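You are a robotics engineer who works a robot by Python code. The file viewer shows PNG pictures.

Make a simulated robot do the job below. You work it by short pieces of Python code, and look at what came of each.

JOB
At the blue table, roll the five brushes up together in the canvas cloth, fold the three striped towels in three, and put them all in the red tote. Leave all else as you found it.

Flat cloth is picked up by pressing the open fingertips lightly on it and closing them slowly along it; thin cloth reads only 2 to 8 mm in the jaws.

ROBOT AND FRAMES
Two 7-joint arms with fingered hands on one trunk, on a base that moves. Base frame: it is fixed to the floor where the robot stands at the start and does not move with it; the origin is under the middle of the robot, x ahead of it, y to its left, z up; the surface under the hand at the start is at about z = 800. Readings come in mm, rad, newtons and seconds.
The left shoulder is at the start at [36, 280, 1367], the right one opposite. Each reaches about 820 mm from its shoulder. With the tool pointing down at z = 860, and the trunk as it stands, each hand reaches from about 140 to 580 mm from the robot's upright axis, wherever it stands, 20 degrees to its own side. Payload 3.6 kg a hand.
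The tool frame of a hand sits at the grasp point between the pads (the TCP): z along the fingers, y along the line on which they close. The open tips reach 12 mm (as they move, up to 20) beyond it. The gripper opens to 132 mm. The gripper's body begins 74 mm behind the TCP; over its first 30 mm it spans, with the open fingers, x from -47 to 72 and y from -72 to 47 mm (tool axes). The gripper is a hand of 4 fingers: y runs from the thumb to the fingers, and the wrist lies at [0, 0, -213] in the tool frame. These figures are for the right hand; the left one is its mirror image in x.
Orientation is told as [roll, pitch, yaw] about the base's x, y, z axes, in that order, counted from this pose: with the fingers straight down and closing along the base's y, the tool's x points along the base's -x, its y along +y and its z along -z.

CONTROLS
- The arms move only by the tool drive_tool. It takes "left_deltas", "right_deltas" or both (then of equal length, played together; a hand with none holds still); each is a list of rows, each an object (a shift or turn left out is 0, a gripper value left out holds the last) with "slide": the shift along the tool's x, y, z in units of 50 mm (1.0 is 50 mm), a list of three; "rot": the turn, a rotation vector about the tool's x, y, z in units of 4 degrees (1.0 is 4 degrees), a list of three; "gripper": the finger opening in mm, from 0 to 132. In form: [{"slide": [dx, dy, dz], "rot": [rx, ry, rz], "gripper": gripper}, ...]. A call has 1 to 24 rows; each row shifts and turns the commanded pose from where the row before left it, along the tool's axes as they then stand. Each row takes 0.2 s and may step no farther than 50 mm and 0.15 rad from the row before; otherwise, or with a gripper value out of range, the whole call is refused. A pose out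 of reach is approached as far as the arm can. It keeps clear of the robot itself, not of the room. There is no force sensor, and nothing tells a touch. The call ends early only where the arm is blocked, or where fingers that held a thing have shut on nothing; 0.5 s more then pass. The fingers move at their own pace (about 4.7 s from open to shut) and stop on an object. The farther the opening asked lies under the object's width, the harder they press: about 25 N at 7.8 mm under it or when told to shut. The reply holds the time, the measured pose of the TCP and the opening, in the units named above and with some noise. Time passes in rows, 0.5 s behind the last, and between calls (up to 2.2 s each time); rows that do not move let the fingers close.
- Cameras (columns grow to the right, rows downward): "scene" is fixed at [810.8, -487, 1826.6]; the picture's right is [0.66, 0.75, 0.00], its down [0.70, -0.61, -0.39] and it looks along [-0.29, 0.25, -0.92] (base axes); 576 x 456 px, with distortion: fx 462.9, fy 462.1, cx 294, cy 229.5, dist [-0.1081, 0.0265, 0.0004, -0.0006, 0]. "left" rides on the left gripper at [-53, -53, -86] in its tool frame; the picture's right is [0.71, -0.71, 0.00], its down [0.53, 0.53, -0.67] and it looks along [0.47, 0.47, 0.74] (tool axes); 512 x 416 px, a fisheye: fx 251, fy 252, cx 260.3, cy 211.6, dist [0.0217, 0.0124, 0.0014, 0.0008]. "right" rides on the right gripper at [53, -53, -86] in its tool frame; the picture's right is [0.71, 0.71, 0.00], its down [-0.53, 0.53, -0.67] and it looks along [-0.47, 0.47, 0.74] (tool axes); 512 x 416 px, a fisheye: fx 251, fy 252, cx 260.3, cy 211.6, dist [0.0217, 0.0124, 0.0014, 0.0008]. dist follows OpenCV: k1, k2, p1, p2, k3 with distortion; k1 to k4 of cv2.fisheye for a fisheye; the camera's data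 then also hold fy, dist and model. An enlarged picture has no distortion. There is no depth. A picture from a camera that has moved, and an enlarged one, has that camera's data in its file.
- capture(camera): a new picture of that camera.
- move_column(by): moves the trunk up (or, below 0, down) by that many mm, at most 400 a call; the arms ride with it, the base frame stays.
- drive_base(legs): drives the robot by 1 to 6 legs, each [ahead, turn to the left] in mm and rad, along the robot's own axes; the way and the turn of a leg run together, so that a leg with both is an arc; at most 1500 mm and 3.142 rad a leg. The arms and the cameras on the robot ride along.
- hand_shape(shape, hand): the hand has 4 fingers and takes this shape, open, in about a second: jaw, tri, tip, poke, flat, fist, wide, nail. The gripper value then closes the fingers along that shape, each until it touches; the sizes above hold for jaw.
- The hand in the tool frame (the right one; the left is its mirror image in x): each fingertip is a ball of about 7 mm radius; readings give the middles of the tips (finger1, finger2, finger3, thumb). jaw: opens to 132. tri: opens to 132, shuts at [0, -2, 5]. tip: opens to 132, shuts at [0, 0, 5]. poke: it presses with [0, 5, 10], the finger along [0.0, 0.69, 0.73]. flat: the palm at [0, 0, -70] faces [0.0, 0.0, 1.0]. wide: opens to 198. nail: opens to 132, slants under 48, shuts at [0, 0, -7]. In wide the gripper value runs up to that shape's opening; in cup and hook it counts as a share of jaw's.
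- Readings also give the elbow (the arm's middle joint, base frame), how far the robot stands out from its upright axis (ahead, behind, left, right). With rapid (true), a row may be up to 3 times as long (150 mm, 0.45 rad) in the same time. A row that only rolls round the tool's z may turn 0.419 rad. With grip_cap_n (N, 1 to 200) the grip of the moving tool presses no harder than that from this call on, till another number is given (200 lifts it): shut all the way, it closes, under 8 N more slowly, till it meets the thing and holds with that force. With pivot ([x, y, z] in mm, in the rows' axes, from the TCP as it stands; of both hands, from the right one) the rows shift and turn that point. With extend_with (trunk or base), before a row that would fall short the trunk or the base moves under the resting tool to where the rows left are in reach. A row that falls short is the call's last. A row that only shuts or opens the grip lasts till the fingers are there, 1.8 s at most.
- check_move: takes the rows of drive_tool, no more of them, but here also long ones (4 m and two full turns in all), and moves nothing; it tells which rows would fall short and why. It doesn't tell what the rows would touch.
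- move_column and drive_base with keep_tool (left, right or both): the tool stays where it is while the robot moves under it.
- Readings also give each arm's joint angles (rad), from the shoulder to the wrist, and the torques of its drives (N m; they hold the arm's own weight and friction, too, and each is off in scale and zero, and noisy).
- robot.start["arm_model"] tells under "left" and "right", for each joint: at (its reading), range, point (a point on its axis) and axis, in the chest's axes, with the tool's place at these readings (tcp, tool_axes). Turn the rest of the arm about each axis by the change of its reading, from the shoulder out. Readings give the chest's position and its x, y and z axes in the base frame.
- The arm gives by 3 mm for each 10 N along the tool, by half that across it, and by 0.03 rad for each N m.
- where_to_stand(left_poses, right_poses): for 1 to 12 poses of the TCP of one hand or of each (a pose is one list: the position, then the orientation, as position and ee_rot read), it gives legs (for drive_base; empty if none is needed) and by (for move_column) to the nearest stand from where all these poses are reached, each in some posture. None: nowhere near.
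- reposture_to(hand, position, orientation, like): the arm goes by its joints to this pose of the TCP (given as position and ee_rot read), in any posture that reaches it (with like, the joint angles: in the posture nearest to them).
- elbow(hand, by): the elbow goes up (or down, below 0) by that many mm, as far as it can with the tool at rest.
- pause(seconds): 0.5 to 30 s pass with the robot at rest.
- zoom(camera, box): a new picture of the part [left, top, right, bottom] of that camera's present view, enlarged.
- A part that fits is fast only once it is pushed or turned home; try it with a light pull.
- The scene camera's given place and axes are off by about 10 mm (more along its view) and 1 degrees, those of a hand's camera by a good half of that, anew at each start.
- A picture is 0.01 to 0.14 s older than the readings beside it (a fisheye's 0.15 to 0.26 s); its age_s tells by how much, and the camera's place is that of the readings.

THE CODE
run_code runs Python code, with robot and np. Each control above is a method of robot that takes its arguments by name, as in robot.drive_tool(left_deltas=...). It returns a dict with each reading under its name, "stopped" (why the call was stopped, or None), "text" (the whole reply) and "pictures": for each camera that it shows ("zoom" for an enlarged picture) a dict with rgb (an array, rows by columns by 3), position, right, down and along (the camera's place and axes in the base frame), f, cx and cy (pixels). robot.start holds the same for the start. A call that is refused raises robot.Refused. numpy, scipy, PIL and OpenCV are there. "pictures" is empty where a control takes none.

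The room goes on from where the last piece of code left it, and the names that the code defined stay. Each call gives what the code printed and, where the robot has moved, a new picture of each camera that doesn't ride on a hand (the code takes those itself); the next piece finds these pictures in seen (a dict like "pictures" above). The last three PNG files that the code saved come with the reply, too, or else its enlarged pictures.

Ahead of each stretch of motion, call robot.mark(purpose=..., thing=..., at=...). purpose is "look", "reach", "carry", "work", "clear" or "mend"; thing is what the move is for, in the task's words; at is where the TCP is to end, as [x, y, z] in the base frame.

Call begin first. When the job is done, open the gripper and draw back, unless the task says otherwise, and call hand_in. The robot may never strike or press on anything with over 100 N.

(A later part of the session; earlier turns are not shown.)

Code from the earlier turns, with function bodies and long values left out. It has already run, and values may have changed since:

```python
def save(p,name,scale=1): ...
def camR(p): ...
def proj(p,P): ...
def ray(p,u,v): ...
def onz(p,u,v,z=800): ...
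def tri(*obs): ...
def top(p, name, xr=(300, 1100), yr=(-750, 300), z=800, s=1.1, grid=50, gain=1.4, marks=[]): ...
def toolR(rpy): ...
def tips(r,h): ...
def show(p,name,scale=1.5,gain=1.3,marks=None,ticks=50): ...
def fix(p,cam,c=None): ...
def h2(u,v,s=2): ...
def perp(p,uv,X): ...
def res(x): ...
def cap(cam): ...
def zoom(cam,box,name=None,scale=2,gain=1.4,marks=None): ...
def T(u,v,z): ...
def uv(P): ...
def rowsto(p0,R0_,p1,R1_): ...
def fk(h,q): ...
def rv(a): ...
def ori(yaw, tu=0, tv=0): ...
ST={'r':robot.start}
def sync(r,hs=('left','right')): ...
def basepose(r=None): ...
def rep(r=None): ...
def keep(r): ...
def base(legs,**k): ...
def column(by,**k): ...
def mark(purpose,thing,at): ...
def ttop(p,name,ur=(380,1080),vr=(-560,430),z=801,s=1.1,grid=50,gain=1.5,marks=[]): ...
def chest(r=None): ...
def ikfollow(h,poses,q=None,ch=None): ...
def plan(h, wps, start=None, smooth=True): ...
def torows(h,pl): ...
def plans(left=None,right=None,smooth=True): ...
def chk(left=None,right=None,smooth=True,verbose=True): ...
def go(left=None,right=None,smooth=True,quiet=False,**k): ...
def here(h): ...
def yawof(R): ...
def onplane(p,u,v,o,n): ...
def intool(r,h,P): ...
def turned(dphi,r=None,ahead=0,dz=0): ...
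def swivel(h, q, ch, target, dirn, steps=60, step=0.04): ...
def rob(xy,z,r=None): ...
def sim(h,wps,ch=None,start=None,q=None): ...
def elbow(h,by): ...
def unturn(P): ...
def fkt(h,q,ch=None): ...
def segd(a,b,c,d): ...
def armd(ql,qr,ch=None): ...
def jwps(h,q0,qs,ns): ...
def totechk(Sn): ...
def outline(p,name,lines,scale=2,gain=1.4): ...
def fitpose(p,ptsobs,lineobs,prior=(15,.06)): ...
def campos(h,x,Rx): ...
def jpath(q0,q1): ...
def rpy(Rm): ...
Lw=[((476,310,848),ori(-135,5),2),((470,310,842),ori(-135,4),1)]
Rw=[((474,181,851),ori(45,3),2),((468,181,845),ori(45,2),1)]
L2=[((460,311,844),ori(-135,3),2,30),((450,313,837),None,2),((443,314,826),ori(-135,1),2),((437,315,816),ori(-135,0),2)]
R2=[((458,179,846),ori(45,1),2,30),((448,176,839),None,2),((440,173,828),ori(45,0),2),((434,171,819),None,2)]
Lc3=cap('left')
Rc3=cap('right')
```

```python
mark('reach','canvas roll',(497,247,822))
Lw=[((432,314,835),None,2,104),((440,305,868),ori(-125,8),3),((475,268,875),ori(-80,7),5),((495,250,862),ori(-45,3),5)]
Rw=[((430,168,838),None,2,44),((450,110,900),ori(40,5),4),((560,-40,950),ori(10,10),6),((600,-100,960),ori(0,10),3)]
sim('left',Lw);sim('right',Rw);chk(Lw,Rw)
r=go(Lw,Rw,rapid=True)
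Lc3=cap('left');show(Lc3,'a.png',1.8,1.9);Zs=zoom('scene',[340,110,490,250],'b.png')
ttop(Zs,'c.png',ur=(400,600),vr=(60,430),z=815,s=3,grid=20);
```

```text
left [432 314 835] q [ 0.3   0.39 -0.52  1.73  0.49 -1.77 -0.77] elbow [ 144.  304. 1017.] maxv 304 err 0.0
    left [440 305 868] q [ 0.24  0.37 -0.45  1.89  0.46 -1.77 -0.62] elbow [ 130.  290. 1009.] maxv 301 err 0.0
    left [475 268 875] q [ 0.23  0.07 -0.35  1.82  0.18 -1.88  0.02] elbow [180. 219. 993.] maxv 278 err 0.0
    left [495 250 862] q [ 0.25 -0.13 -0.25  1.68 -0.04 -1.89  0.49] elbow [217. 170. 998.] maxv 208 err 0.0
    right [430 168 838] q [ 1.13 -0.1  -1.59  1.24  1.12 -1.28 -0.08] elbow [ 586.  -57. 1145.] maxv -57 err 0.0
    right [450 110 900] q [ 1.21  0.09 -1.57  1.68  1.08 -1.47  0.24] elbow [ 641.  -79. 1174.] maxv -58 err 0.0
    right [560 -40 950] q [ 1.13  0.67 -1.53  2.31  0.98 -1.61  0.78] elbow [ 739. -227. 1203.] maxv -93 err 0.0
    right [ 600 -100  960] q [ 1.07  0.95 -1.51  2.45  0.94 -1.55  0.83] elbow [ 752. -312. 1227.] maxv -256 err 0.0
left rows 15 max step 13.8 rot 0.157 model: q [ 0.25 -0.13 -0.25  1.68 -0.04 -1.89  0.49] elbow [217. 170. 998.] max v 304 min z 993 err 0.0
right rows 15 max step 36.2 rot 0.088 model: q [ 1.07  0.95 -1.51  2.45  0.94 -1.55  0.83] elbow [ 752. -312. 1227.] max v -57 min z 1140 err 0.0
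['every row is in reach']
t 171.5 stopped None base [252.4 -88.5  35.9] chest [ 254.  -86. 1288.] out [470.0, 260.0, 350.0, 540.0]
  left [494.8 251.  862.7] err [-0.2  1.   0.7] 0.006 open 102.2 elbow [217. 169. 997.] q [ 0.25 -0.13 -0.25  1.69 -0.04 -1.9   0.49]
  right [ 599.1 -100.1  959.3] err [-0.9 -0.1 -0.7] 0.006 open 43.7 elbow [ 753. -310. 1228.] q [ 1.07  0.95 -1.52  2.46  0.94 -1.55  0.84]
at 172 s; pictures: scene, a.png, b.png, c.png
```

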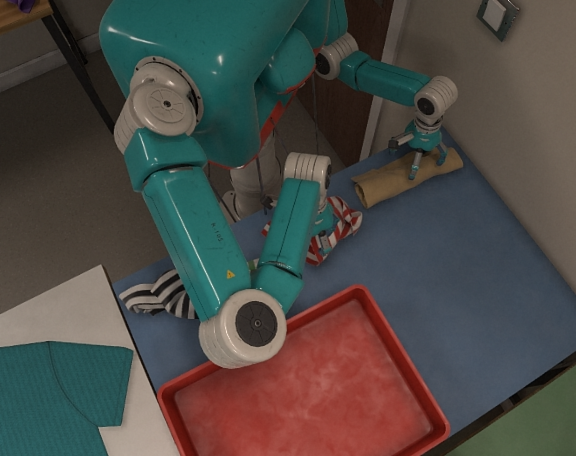

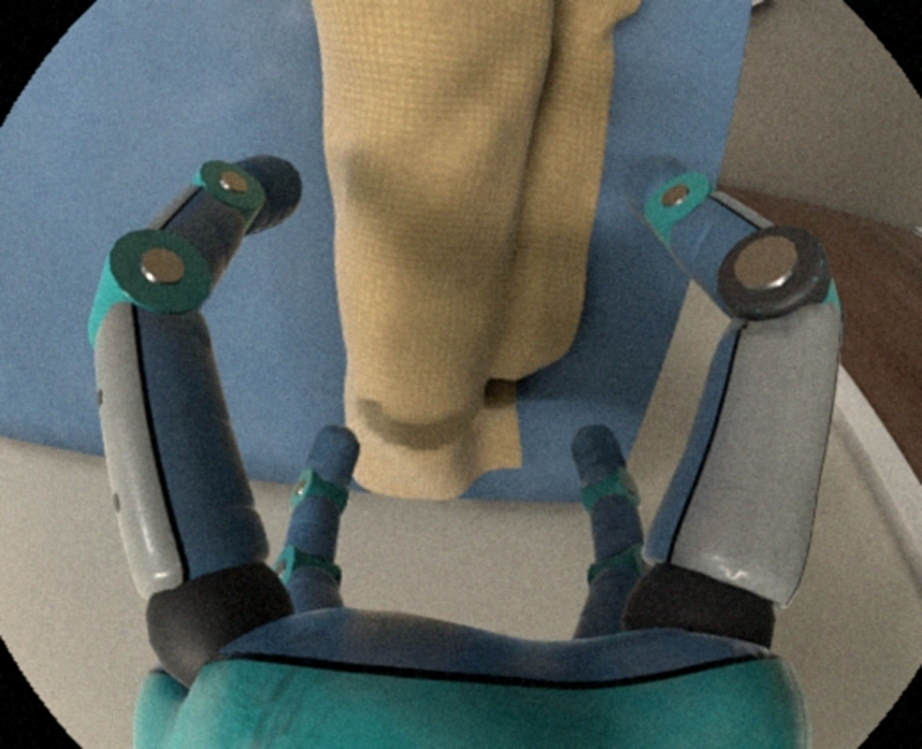

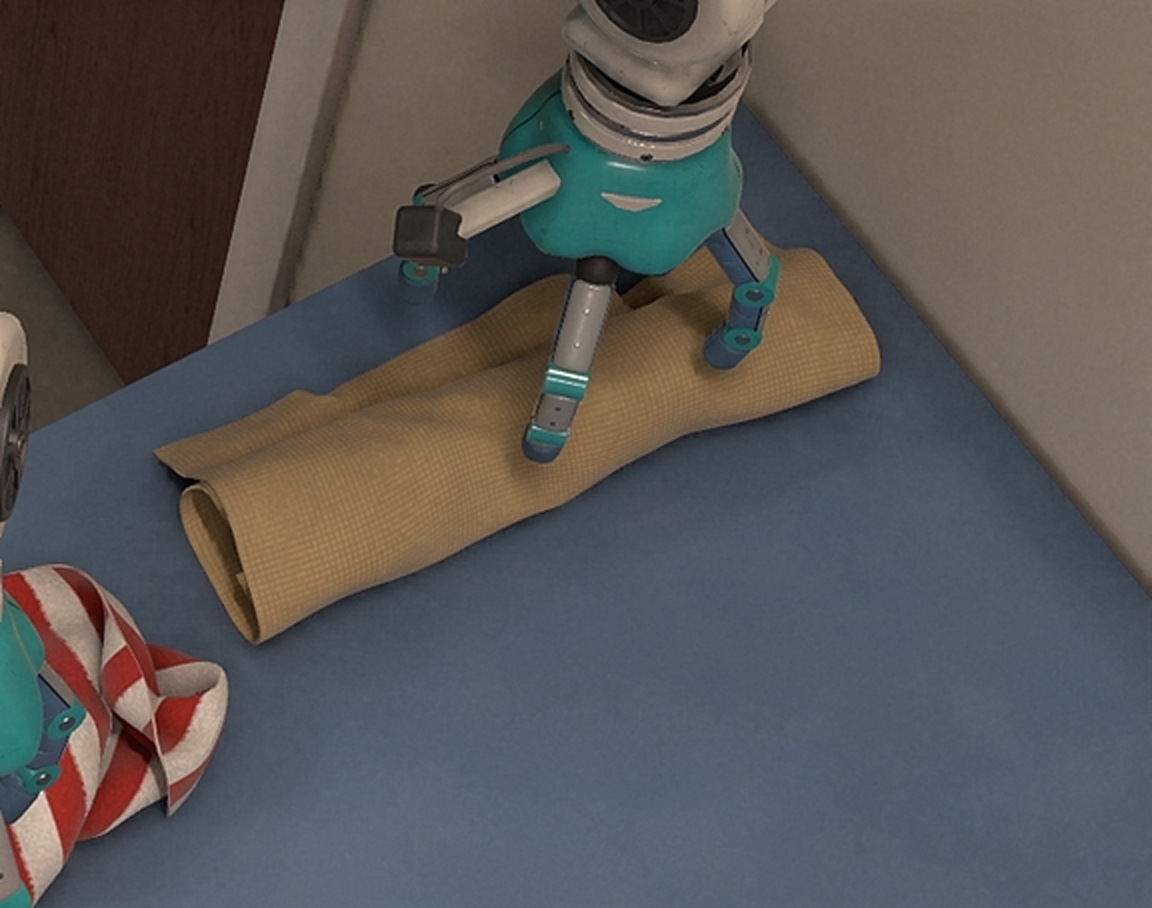

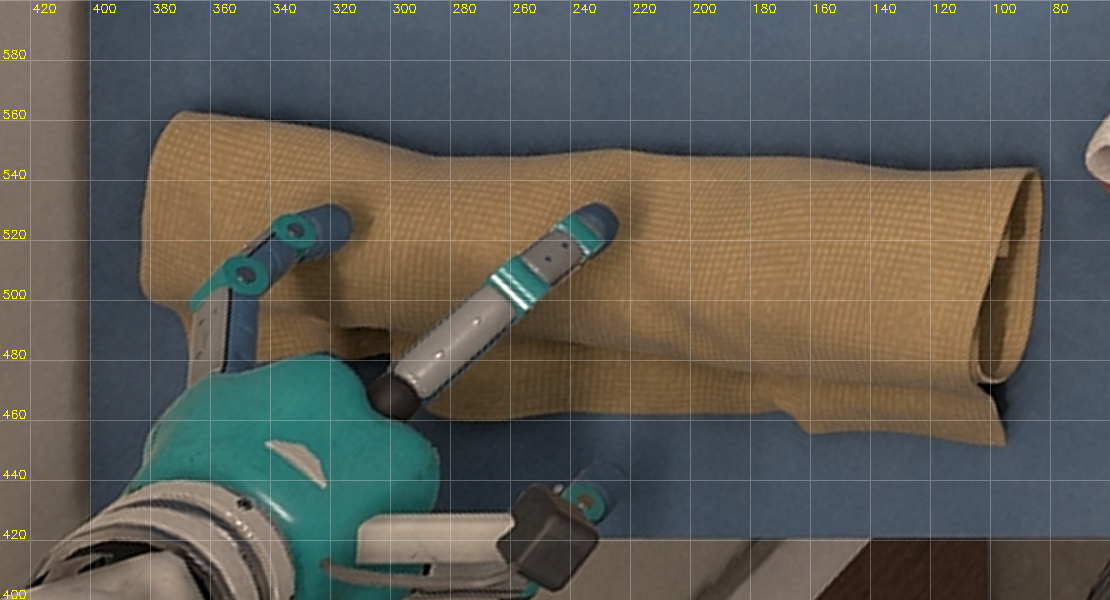

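```python
Lc3=cap('left');ttop(Lc3,'c.png',ur=(400,620),vr=(120,430),z=812,s=3,grid=20,gain=1.9,marks=list(uv(tips(r,'left'))))
zoom('scene',[345,165,385,215],'a.png',2,2.0);
```

```text
at 172 s; pictures: c.png, a.png
```

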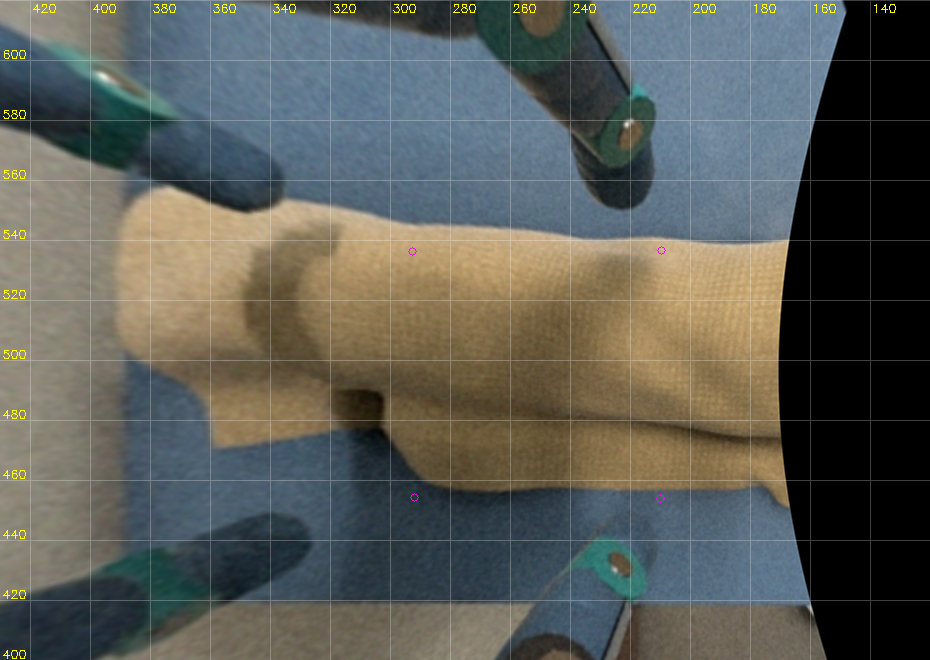

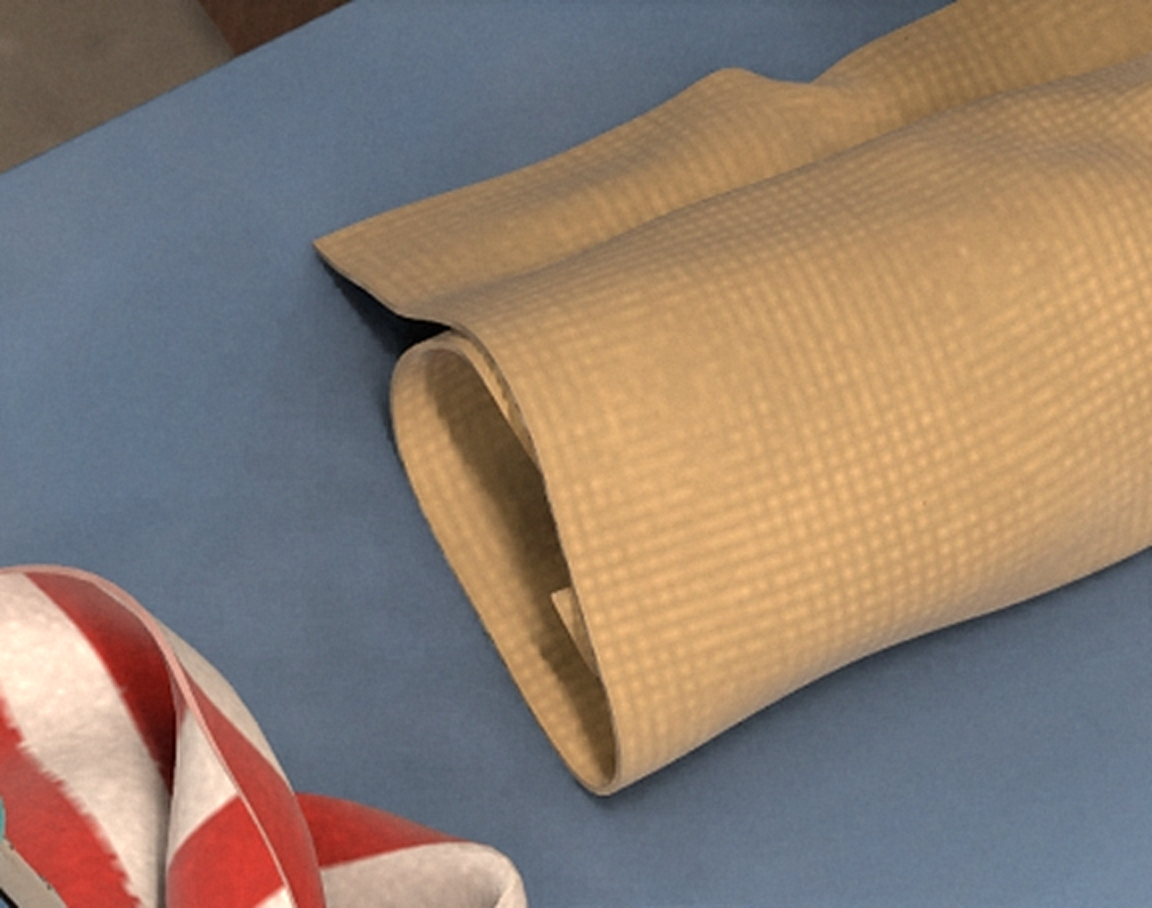

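```python
r=go([((511,247,850),ori(-48.5,0),2),((512.5,247,818),None,4)])
r=go([(None,None,1,0)],grip_cap_n=7)
print(r['left_fingertips'],uv(tips(r,'left')))
Lc3=cap('left');show(Lc3,'a.png',1.8,1.9);Zs=zoom('scene',[340,110,490,250],'b.png')
```

```text
t 173.1 stopped None base [252.4 -88.5  35.9] chest [ 254.  -87. 1288.] out [480.0, 260.0, 350.0, 540.0]
  left [512.  247.2 818.3] err [-0.5  0.2  0.3] 0.003 open 102.2 elbow [ 231.  185. 1004.] q [ 0.32 -0.11 -0.3   1.46  0.   -1.78  0.51]
  right [ 598.9 -100.2  959.2] err [-1.1 -0.2 -0.8] 0.006 open 43.7 elbow [ 753. -310. 1227.] q [ 1.07  0.95 -1.52  2.46  0.94 -1.55  0.84]
t 176.4 stopped None base [252.4 -88.5  35.9] chest [ 254.  -87. 1288.] out [470.0, 260.0, 350.0, 540.0]
  left [512.5 247.1 820.2] err [-0.   0.1  2.2] 0.001 open 58.7 elbow [ 231.  185. 1004.] q [ 0.32 -0.11 -0.3   1.46  0.   -1.78  0.51]
  right [ 598.8 -100.4  959.2] err [-1.2 -0.4 -0.8] 0.006 open 43.7 elbow [ 753. -310. 1227.] q [ 1.07  0.95 -1.52  2.46  0.94 -1.55  0.84]
[[-38.6, -0.6, 4.7], [0.5, 33.2, 5.0], [36.0, -0.1, 4.0], [-0.4, -36.0, 5.2]] [[537.616 217.812 815.461]
 [537.028 269.493 815.234]
 [488.565 274.019 816.236]
 [485.792 222.971 814.964]]
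at 177 s; pictures: scene, a.png, b.png
```

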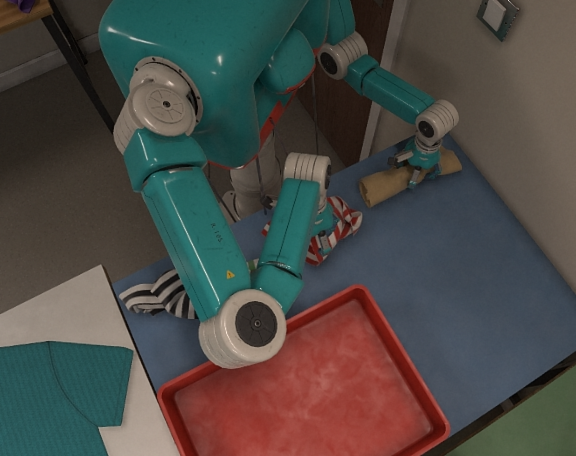

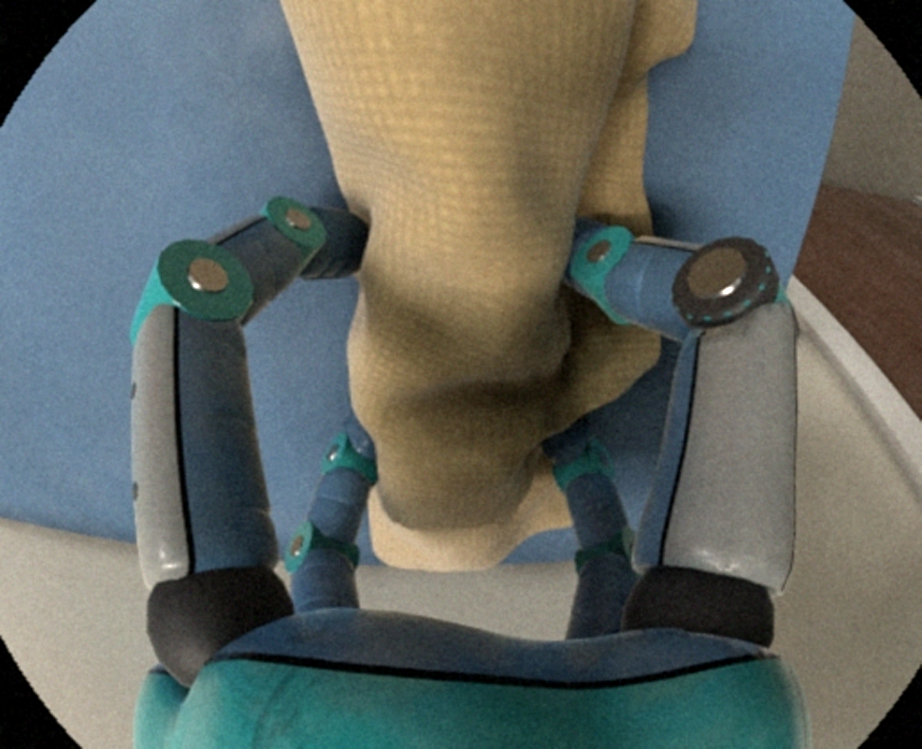

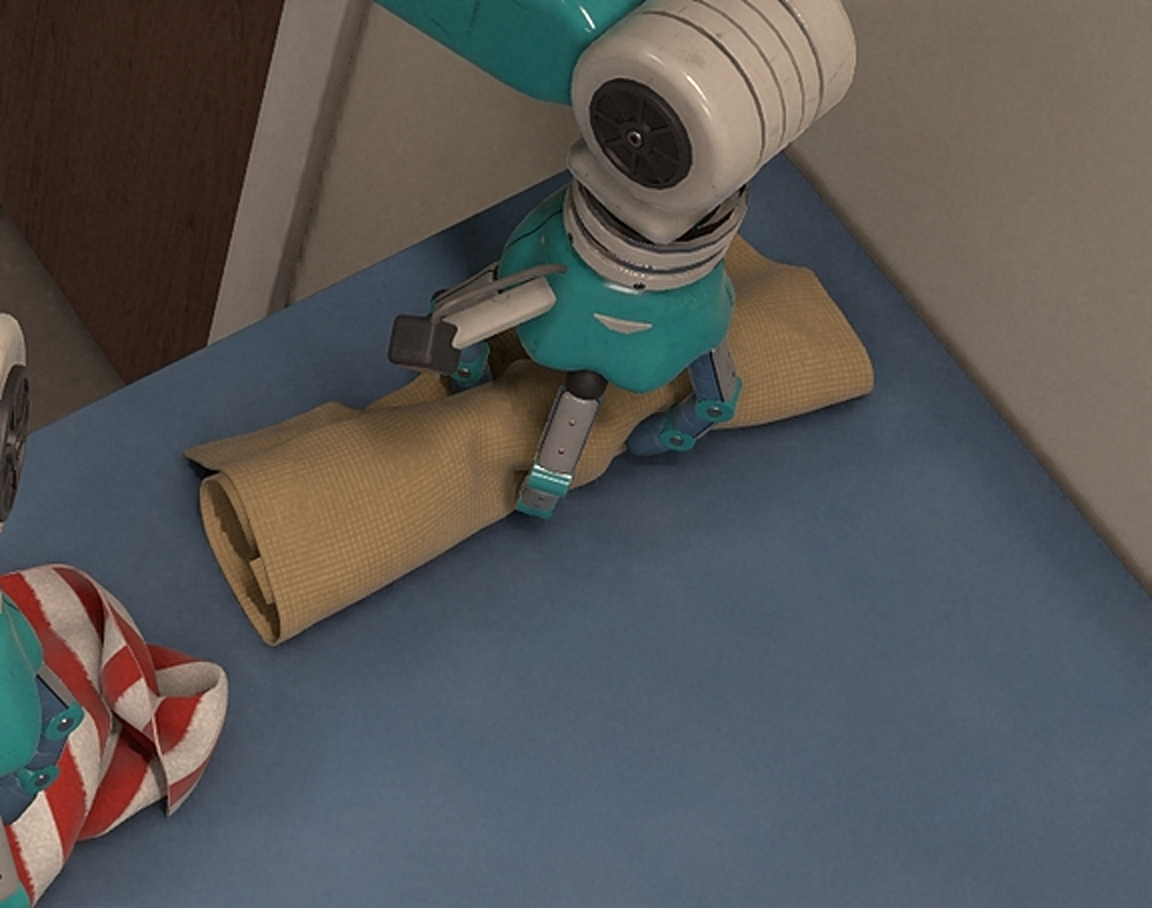

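```python
mark('carry','canvas roll to the red tote',(882,-115,825))
r=go([((514,247,835),None,2),((522,246,865),ori(-48.5,5),3)])
print(r['left_fingertips'])
Lc3=cap('left');show(Lc3,'a.png',1.8,1.9);Zs=zoom('scene',[340,100,490,240],'b.png')
Rc3=cap('right');show(Rc3,'c.png',1.8,1.5)
sim('left',[((600,240,950),ori(-48.5,15),6)])
```

```text
t 178.9 stopped None base [252.4 -88.5  35.9] chest [ 254.  -87. 1288.] out [470.0, 260.0, 350.0, 540.0]
  left [521.2 246.1 866.2] err [-0.8  0.1  1.2] 0.003 open 37.3 elbow [ 229.  183. 1003.] q [ 0.32 -0.11 -0.29  1.63  0.02 -1.85  0.51]
  right [ 598.9 -100.2  959.2] err [-1.1 -0.2 -0.8] 0.006 open 43.7 elbow [ 753. -310. 1228.] q [ 1.07  0.95 -1.52  2.46  0.94 -1.55  0.84]
[[-19.3, 0.1, 2.0], [-0.6, 21.4, 4.1], [24.3, -0.2, 3.7], [-0.3, -19.3, 3.8]]
    left [600 240 950] q [ 0.52 -0.19 -0.23  1.59  0.04 -1.85  0.55] elbow [ 287.  188. 1034.] maxv 188 err 0.0
at 180 s; pictures: scene, a.png, b.png, c.png
```

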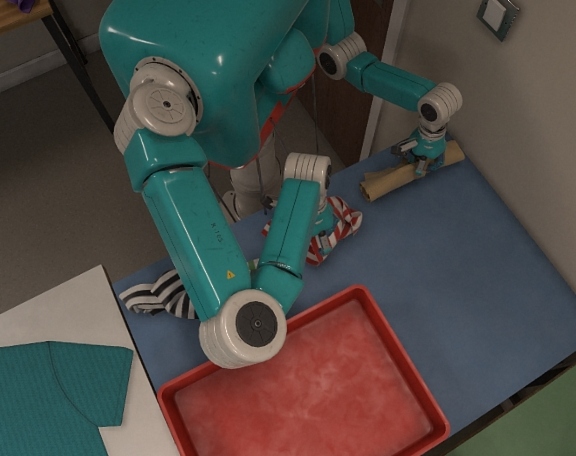

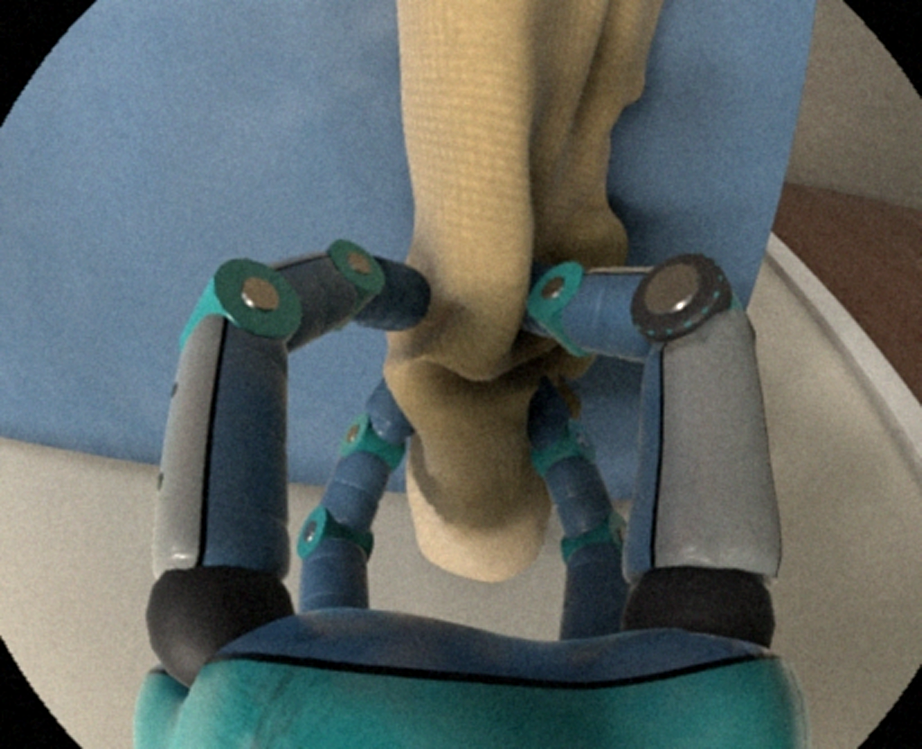

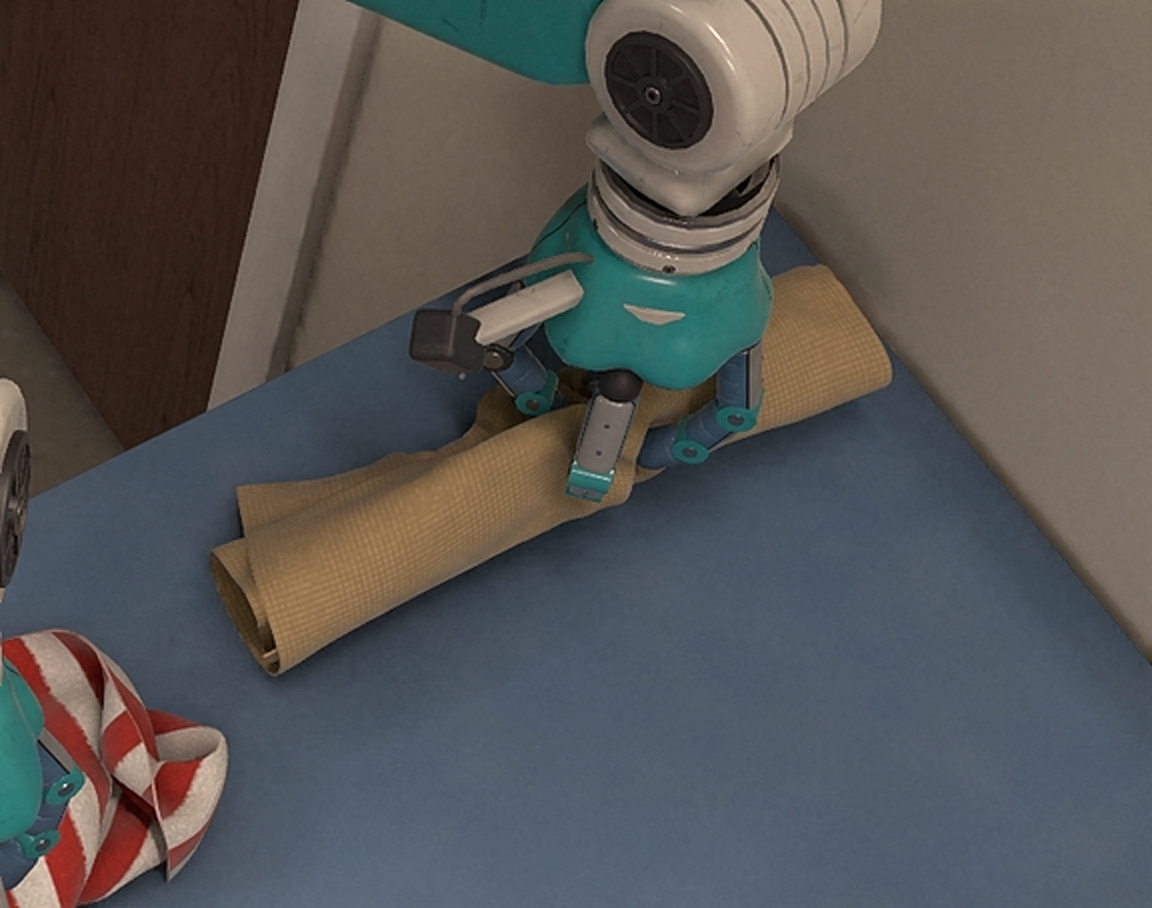

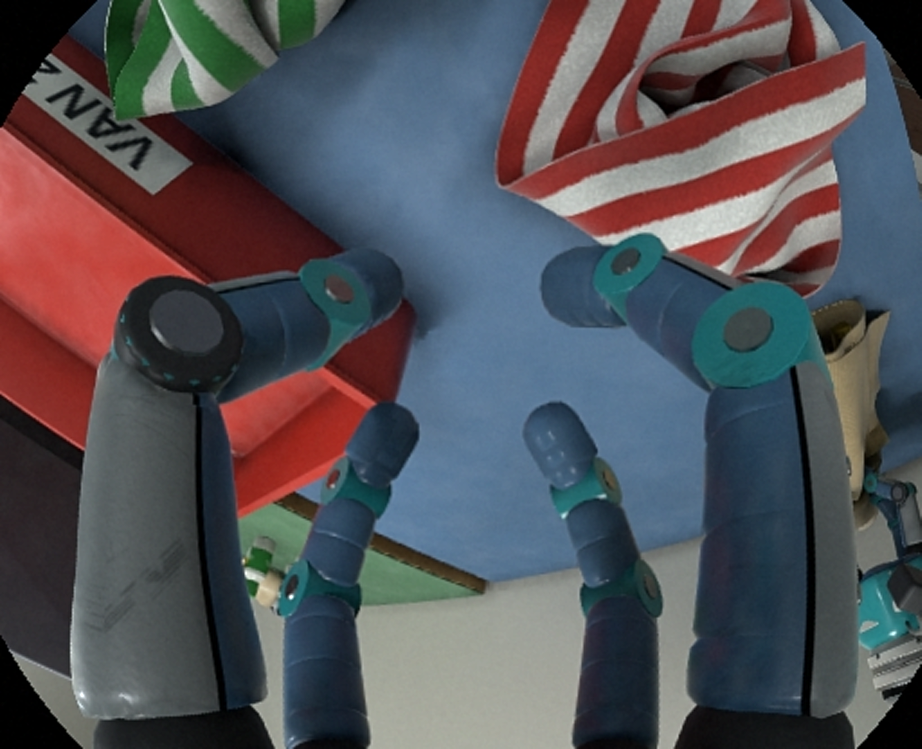

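```python
ps=cap('scene'); pl=cap('left'); pr=cap('right')
show(ps,'s.png',2,1.3); show(pl,'l.png',2,1.3); show(pr,'r.png',2,1.3)
print(here('left'), here('right'), basepose())
import inspect
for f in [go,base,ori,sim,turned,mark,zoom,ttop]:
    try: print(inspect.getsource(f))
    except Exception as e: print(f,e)
```

```text
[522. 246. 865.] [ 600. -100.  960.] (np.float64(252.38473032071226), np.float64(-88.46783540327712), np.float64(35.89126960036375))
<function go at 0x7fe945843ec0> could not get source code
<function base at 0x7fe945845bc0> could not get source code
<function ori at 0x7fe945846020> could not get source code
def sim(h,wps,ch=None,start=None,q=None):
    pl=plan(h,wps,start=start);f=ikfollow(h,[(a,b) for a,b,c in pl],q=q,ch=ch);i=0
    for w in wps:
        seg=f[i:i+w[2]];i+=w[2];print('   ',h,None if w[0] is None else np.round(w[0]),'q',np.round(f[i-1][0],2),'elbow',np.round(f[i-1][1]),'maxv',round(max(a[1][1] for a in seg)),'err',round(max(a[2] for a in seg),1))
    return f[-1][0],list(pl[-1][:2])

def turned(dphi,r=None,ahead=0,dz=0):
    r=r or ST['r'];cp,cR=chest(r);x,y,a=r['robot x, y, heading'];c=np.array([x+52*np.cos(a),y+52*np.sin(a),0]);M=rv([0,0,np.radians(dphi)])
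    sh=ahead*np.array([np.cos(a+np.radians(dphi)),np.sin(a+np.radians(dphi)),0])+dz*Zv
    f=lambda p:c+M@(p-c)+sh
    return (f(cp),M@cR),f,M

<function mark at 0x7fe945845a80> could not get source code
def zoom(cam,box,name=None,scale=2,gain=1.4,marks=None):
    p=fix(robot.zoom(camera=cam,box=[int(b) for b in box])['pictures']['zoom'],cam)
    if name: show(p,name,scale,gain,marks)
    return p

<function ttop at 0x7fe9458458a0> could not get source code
at 180 s; pictures: s.png, l.png, r.png
```

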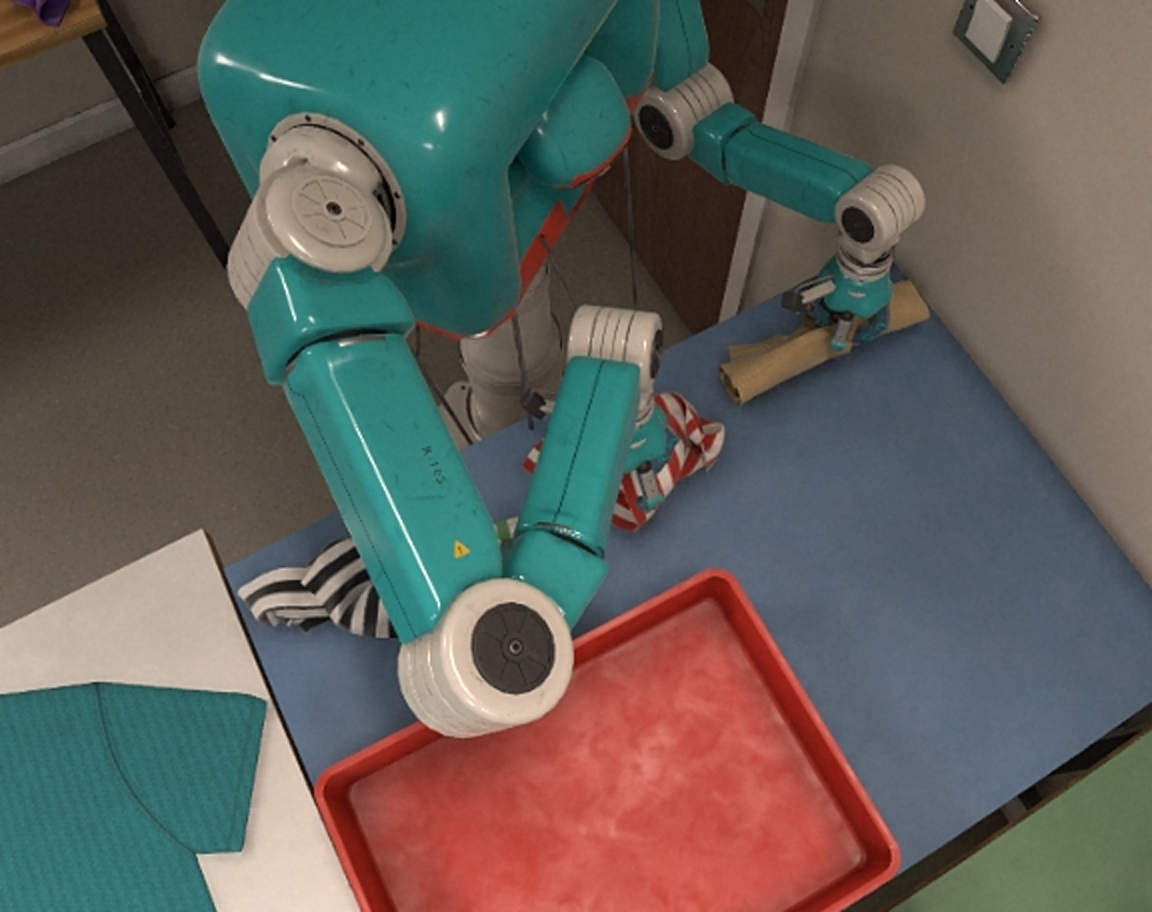

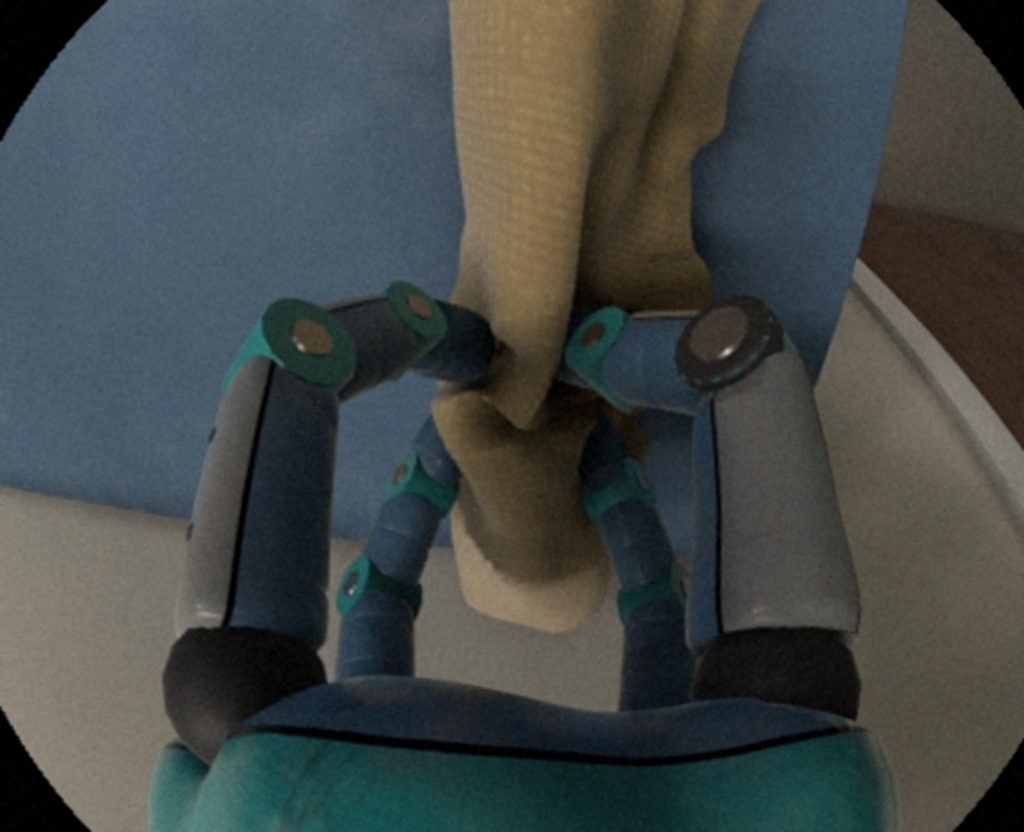

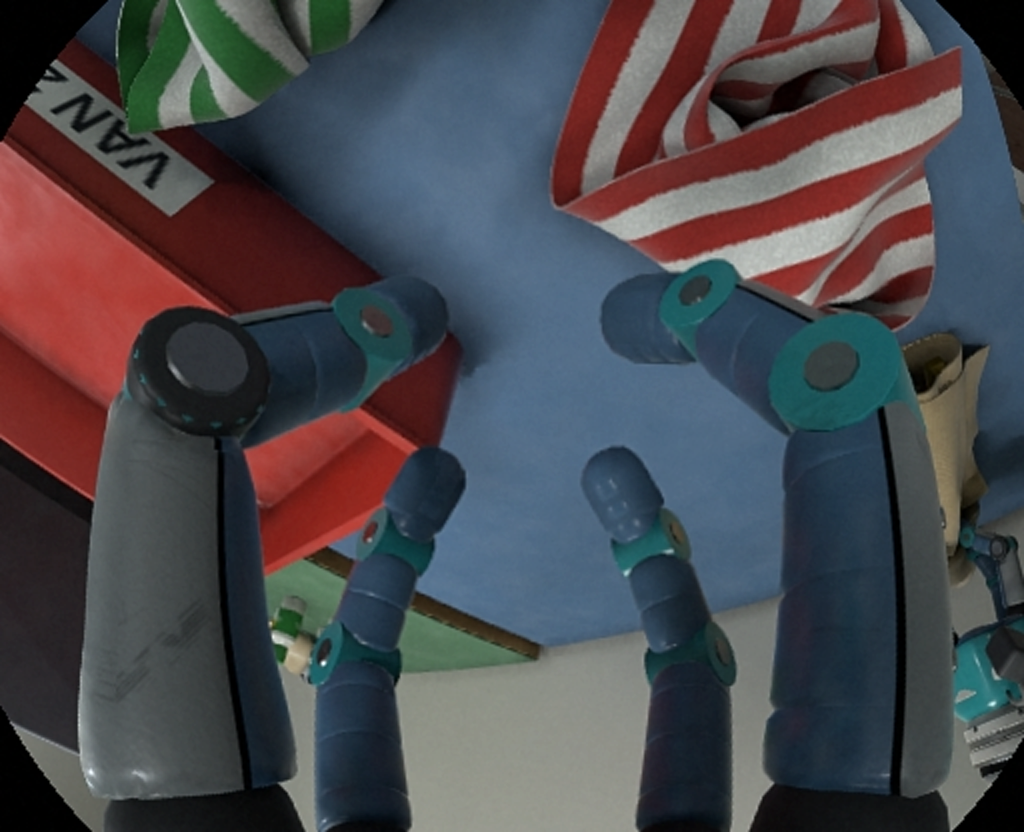

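```python
zs=zoom('scene',[345,120,485,225],'z1.png',2,1.5)
zr=zoom('right',[420,150,512,310],'z2.png',2,1.8)
zl=zoom('left',[150,100,400,340],'z3.png',2,1.8)
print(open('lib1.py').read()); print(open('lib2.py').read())
r=ST['r']; print(r['text'])
```

```text
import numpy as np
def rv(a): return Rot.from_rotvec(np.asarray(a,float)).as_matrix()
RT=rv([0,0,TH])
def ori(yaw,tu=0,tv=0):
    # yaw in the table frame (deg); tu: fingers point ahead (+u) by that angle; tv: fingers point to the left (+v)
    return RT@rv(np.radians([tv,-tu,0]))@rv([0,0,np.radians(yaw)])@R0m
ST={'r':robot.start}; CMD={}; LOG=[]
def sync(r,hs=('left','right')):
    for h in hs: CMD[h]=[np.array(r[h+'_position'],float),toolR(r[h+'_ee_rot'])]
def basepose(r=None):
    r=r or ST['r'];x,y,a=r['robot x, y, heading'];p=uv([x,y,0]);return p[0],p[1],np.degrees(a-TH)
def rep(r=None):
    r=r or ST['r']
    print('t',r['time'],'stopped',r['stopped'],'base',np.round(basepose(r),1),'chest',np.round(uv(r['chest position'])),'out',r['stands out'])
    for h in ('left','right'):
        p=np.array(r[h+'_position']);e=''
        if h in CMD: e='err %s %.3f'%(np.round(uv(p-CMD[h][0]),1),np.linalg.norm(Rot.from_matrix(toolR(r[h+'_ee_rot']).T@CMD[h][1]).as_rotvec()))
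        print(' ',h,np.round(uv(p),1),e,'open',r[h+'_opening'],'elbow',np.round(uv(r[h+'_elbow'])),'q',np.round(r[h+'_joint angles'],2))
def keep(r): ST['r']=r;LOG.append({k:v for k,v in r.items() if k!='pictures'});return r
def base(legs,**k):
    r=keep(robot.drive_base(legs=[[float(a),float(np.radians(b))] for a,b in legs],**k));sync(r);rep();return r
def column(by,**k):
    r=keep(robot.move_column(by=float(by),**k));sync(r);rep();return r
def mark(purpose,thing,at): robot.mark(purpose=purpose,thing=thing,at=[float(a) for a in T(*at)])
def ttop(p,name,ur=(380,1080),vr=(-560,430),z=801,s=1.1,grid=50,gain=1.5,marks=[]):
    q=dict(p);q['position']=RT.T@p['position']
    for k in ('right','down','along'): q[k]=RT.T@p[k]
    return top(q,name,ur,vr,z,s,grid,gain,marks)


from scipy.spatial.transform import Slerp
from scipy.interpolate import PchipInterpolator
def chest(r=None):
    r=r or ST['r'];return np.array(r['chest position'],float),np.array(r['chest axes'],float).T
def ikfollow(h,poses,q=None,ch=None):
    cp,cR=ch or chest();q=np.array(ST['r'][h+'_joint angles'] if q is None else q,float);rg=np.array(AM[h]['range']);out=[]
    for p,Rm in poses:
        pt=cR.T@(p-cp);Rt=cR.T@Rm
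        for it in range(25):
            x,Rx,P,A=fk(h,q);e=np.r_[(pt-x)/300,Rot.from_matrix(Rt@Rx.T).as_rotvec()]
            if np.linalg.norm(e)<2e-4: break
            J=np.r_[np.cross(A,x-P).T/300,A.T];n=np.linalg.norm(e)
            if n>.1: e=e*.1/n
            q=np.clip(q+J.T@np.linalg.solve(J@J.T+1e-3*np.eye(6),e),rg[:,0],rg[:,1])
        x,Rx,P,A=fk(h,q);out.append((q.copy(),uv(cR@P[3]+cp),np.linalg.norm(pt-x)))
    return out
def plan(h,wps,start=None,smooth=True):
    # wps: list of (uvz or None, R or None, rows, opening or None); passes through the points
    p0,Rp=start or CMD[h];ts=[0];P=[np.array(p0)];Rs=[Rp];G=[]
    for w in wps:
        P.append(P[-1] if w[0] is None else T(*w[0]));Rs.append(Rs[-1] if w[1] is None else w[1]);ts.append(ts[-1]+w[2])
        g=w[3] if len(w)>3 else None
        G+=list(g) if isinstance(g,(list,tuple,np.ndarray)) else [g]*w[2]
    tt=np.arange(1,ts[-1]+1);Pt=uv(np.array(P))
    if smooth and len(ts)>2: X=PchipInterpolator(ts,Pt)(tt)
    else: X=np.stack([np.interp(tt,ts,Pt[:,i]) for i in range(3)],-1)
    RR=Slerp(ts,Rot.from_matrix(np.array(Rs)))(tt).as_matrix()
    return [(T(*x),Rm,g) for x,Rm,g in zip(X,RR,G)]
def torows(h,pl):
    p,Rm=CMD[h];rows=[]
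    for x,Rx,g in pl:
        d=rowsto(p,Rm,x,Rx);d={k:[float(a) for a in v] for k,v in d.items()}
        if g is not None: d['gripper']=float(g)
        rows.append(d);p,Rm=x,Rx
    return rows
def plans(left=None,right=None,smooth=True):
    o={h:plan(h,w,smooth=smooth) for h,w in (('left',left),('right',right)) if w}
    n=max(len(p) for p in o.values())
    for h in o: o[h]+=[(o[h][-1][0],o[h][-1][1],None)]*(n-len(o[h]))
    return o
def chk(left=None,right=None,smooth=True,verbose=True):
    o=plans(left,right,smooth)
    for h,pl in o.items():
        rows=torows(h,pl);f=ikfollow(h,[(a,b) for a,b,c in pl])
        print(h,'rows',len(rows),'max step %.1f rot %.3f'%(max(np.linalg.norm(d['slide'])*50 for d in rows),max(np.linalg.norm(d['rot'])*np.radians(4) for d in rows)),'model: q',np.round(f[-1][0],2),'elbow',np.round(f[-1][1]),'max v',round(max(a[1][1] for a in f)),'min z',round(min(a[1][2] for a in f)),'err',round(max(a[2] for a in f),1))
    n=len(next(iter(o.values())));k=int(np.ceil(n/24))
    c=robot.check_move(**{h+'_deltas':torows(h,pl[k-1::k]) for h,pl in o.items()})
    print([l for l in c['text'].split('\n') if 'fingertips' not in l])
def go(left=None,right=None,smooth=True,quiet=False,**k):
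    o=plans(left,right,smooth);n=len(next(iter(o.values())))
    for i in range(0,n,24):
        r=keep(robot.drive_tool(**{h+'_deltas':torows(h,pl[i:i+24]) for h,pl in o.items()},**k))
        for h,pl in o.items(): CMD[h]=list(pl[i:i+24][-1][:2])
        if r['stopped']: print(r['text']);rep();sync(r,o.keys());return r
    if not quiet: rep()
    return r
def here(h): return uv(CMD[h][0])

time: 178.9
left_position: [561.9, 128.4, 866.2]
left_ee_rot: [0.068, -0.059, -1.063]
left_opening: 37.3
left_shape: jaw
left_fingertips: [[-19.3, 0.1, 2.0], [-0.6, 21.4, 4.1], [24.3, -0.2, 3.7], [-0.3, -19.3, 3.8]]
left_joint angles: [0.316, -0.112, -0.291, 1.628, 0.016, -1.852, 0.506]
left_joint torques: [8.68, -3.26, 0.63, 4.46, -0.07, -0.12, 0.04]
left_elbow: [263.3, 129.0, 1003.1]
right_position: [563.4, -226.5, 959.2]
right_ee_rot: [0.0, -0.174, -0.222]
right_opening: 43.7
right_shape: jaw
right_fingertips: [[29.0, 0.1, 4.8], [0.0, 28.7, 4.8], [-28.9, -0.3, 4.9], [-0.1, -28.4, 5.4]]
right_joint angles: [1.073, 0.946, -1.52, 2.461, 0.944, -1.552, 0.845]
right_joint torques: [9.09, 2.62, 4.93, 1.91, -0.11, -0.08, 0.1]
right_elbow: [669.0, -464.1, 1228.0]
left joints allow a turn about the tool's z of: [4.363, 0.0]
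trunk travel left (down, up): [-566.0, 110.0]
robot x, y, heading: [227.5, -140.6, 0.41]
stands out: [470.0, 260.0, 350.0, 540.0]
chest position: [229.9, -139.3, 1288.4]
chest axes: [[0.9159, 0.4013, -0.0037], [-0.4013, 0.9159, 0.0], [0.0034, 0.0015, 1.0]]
at 180 s; pictures: z1.png, z2.png, z3.png
```

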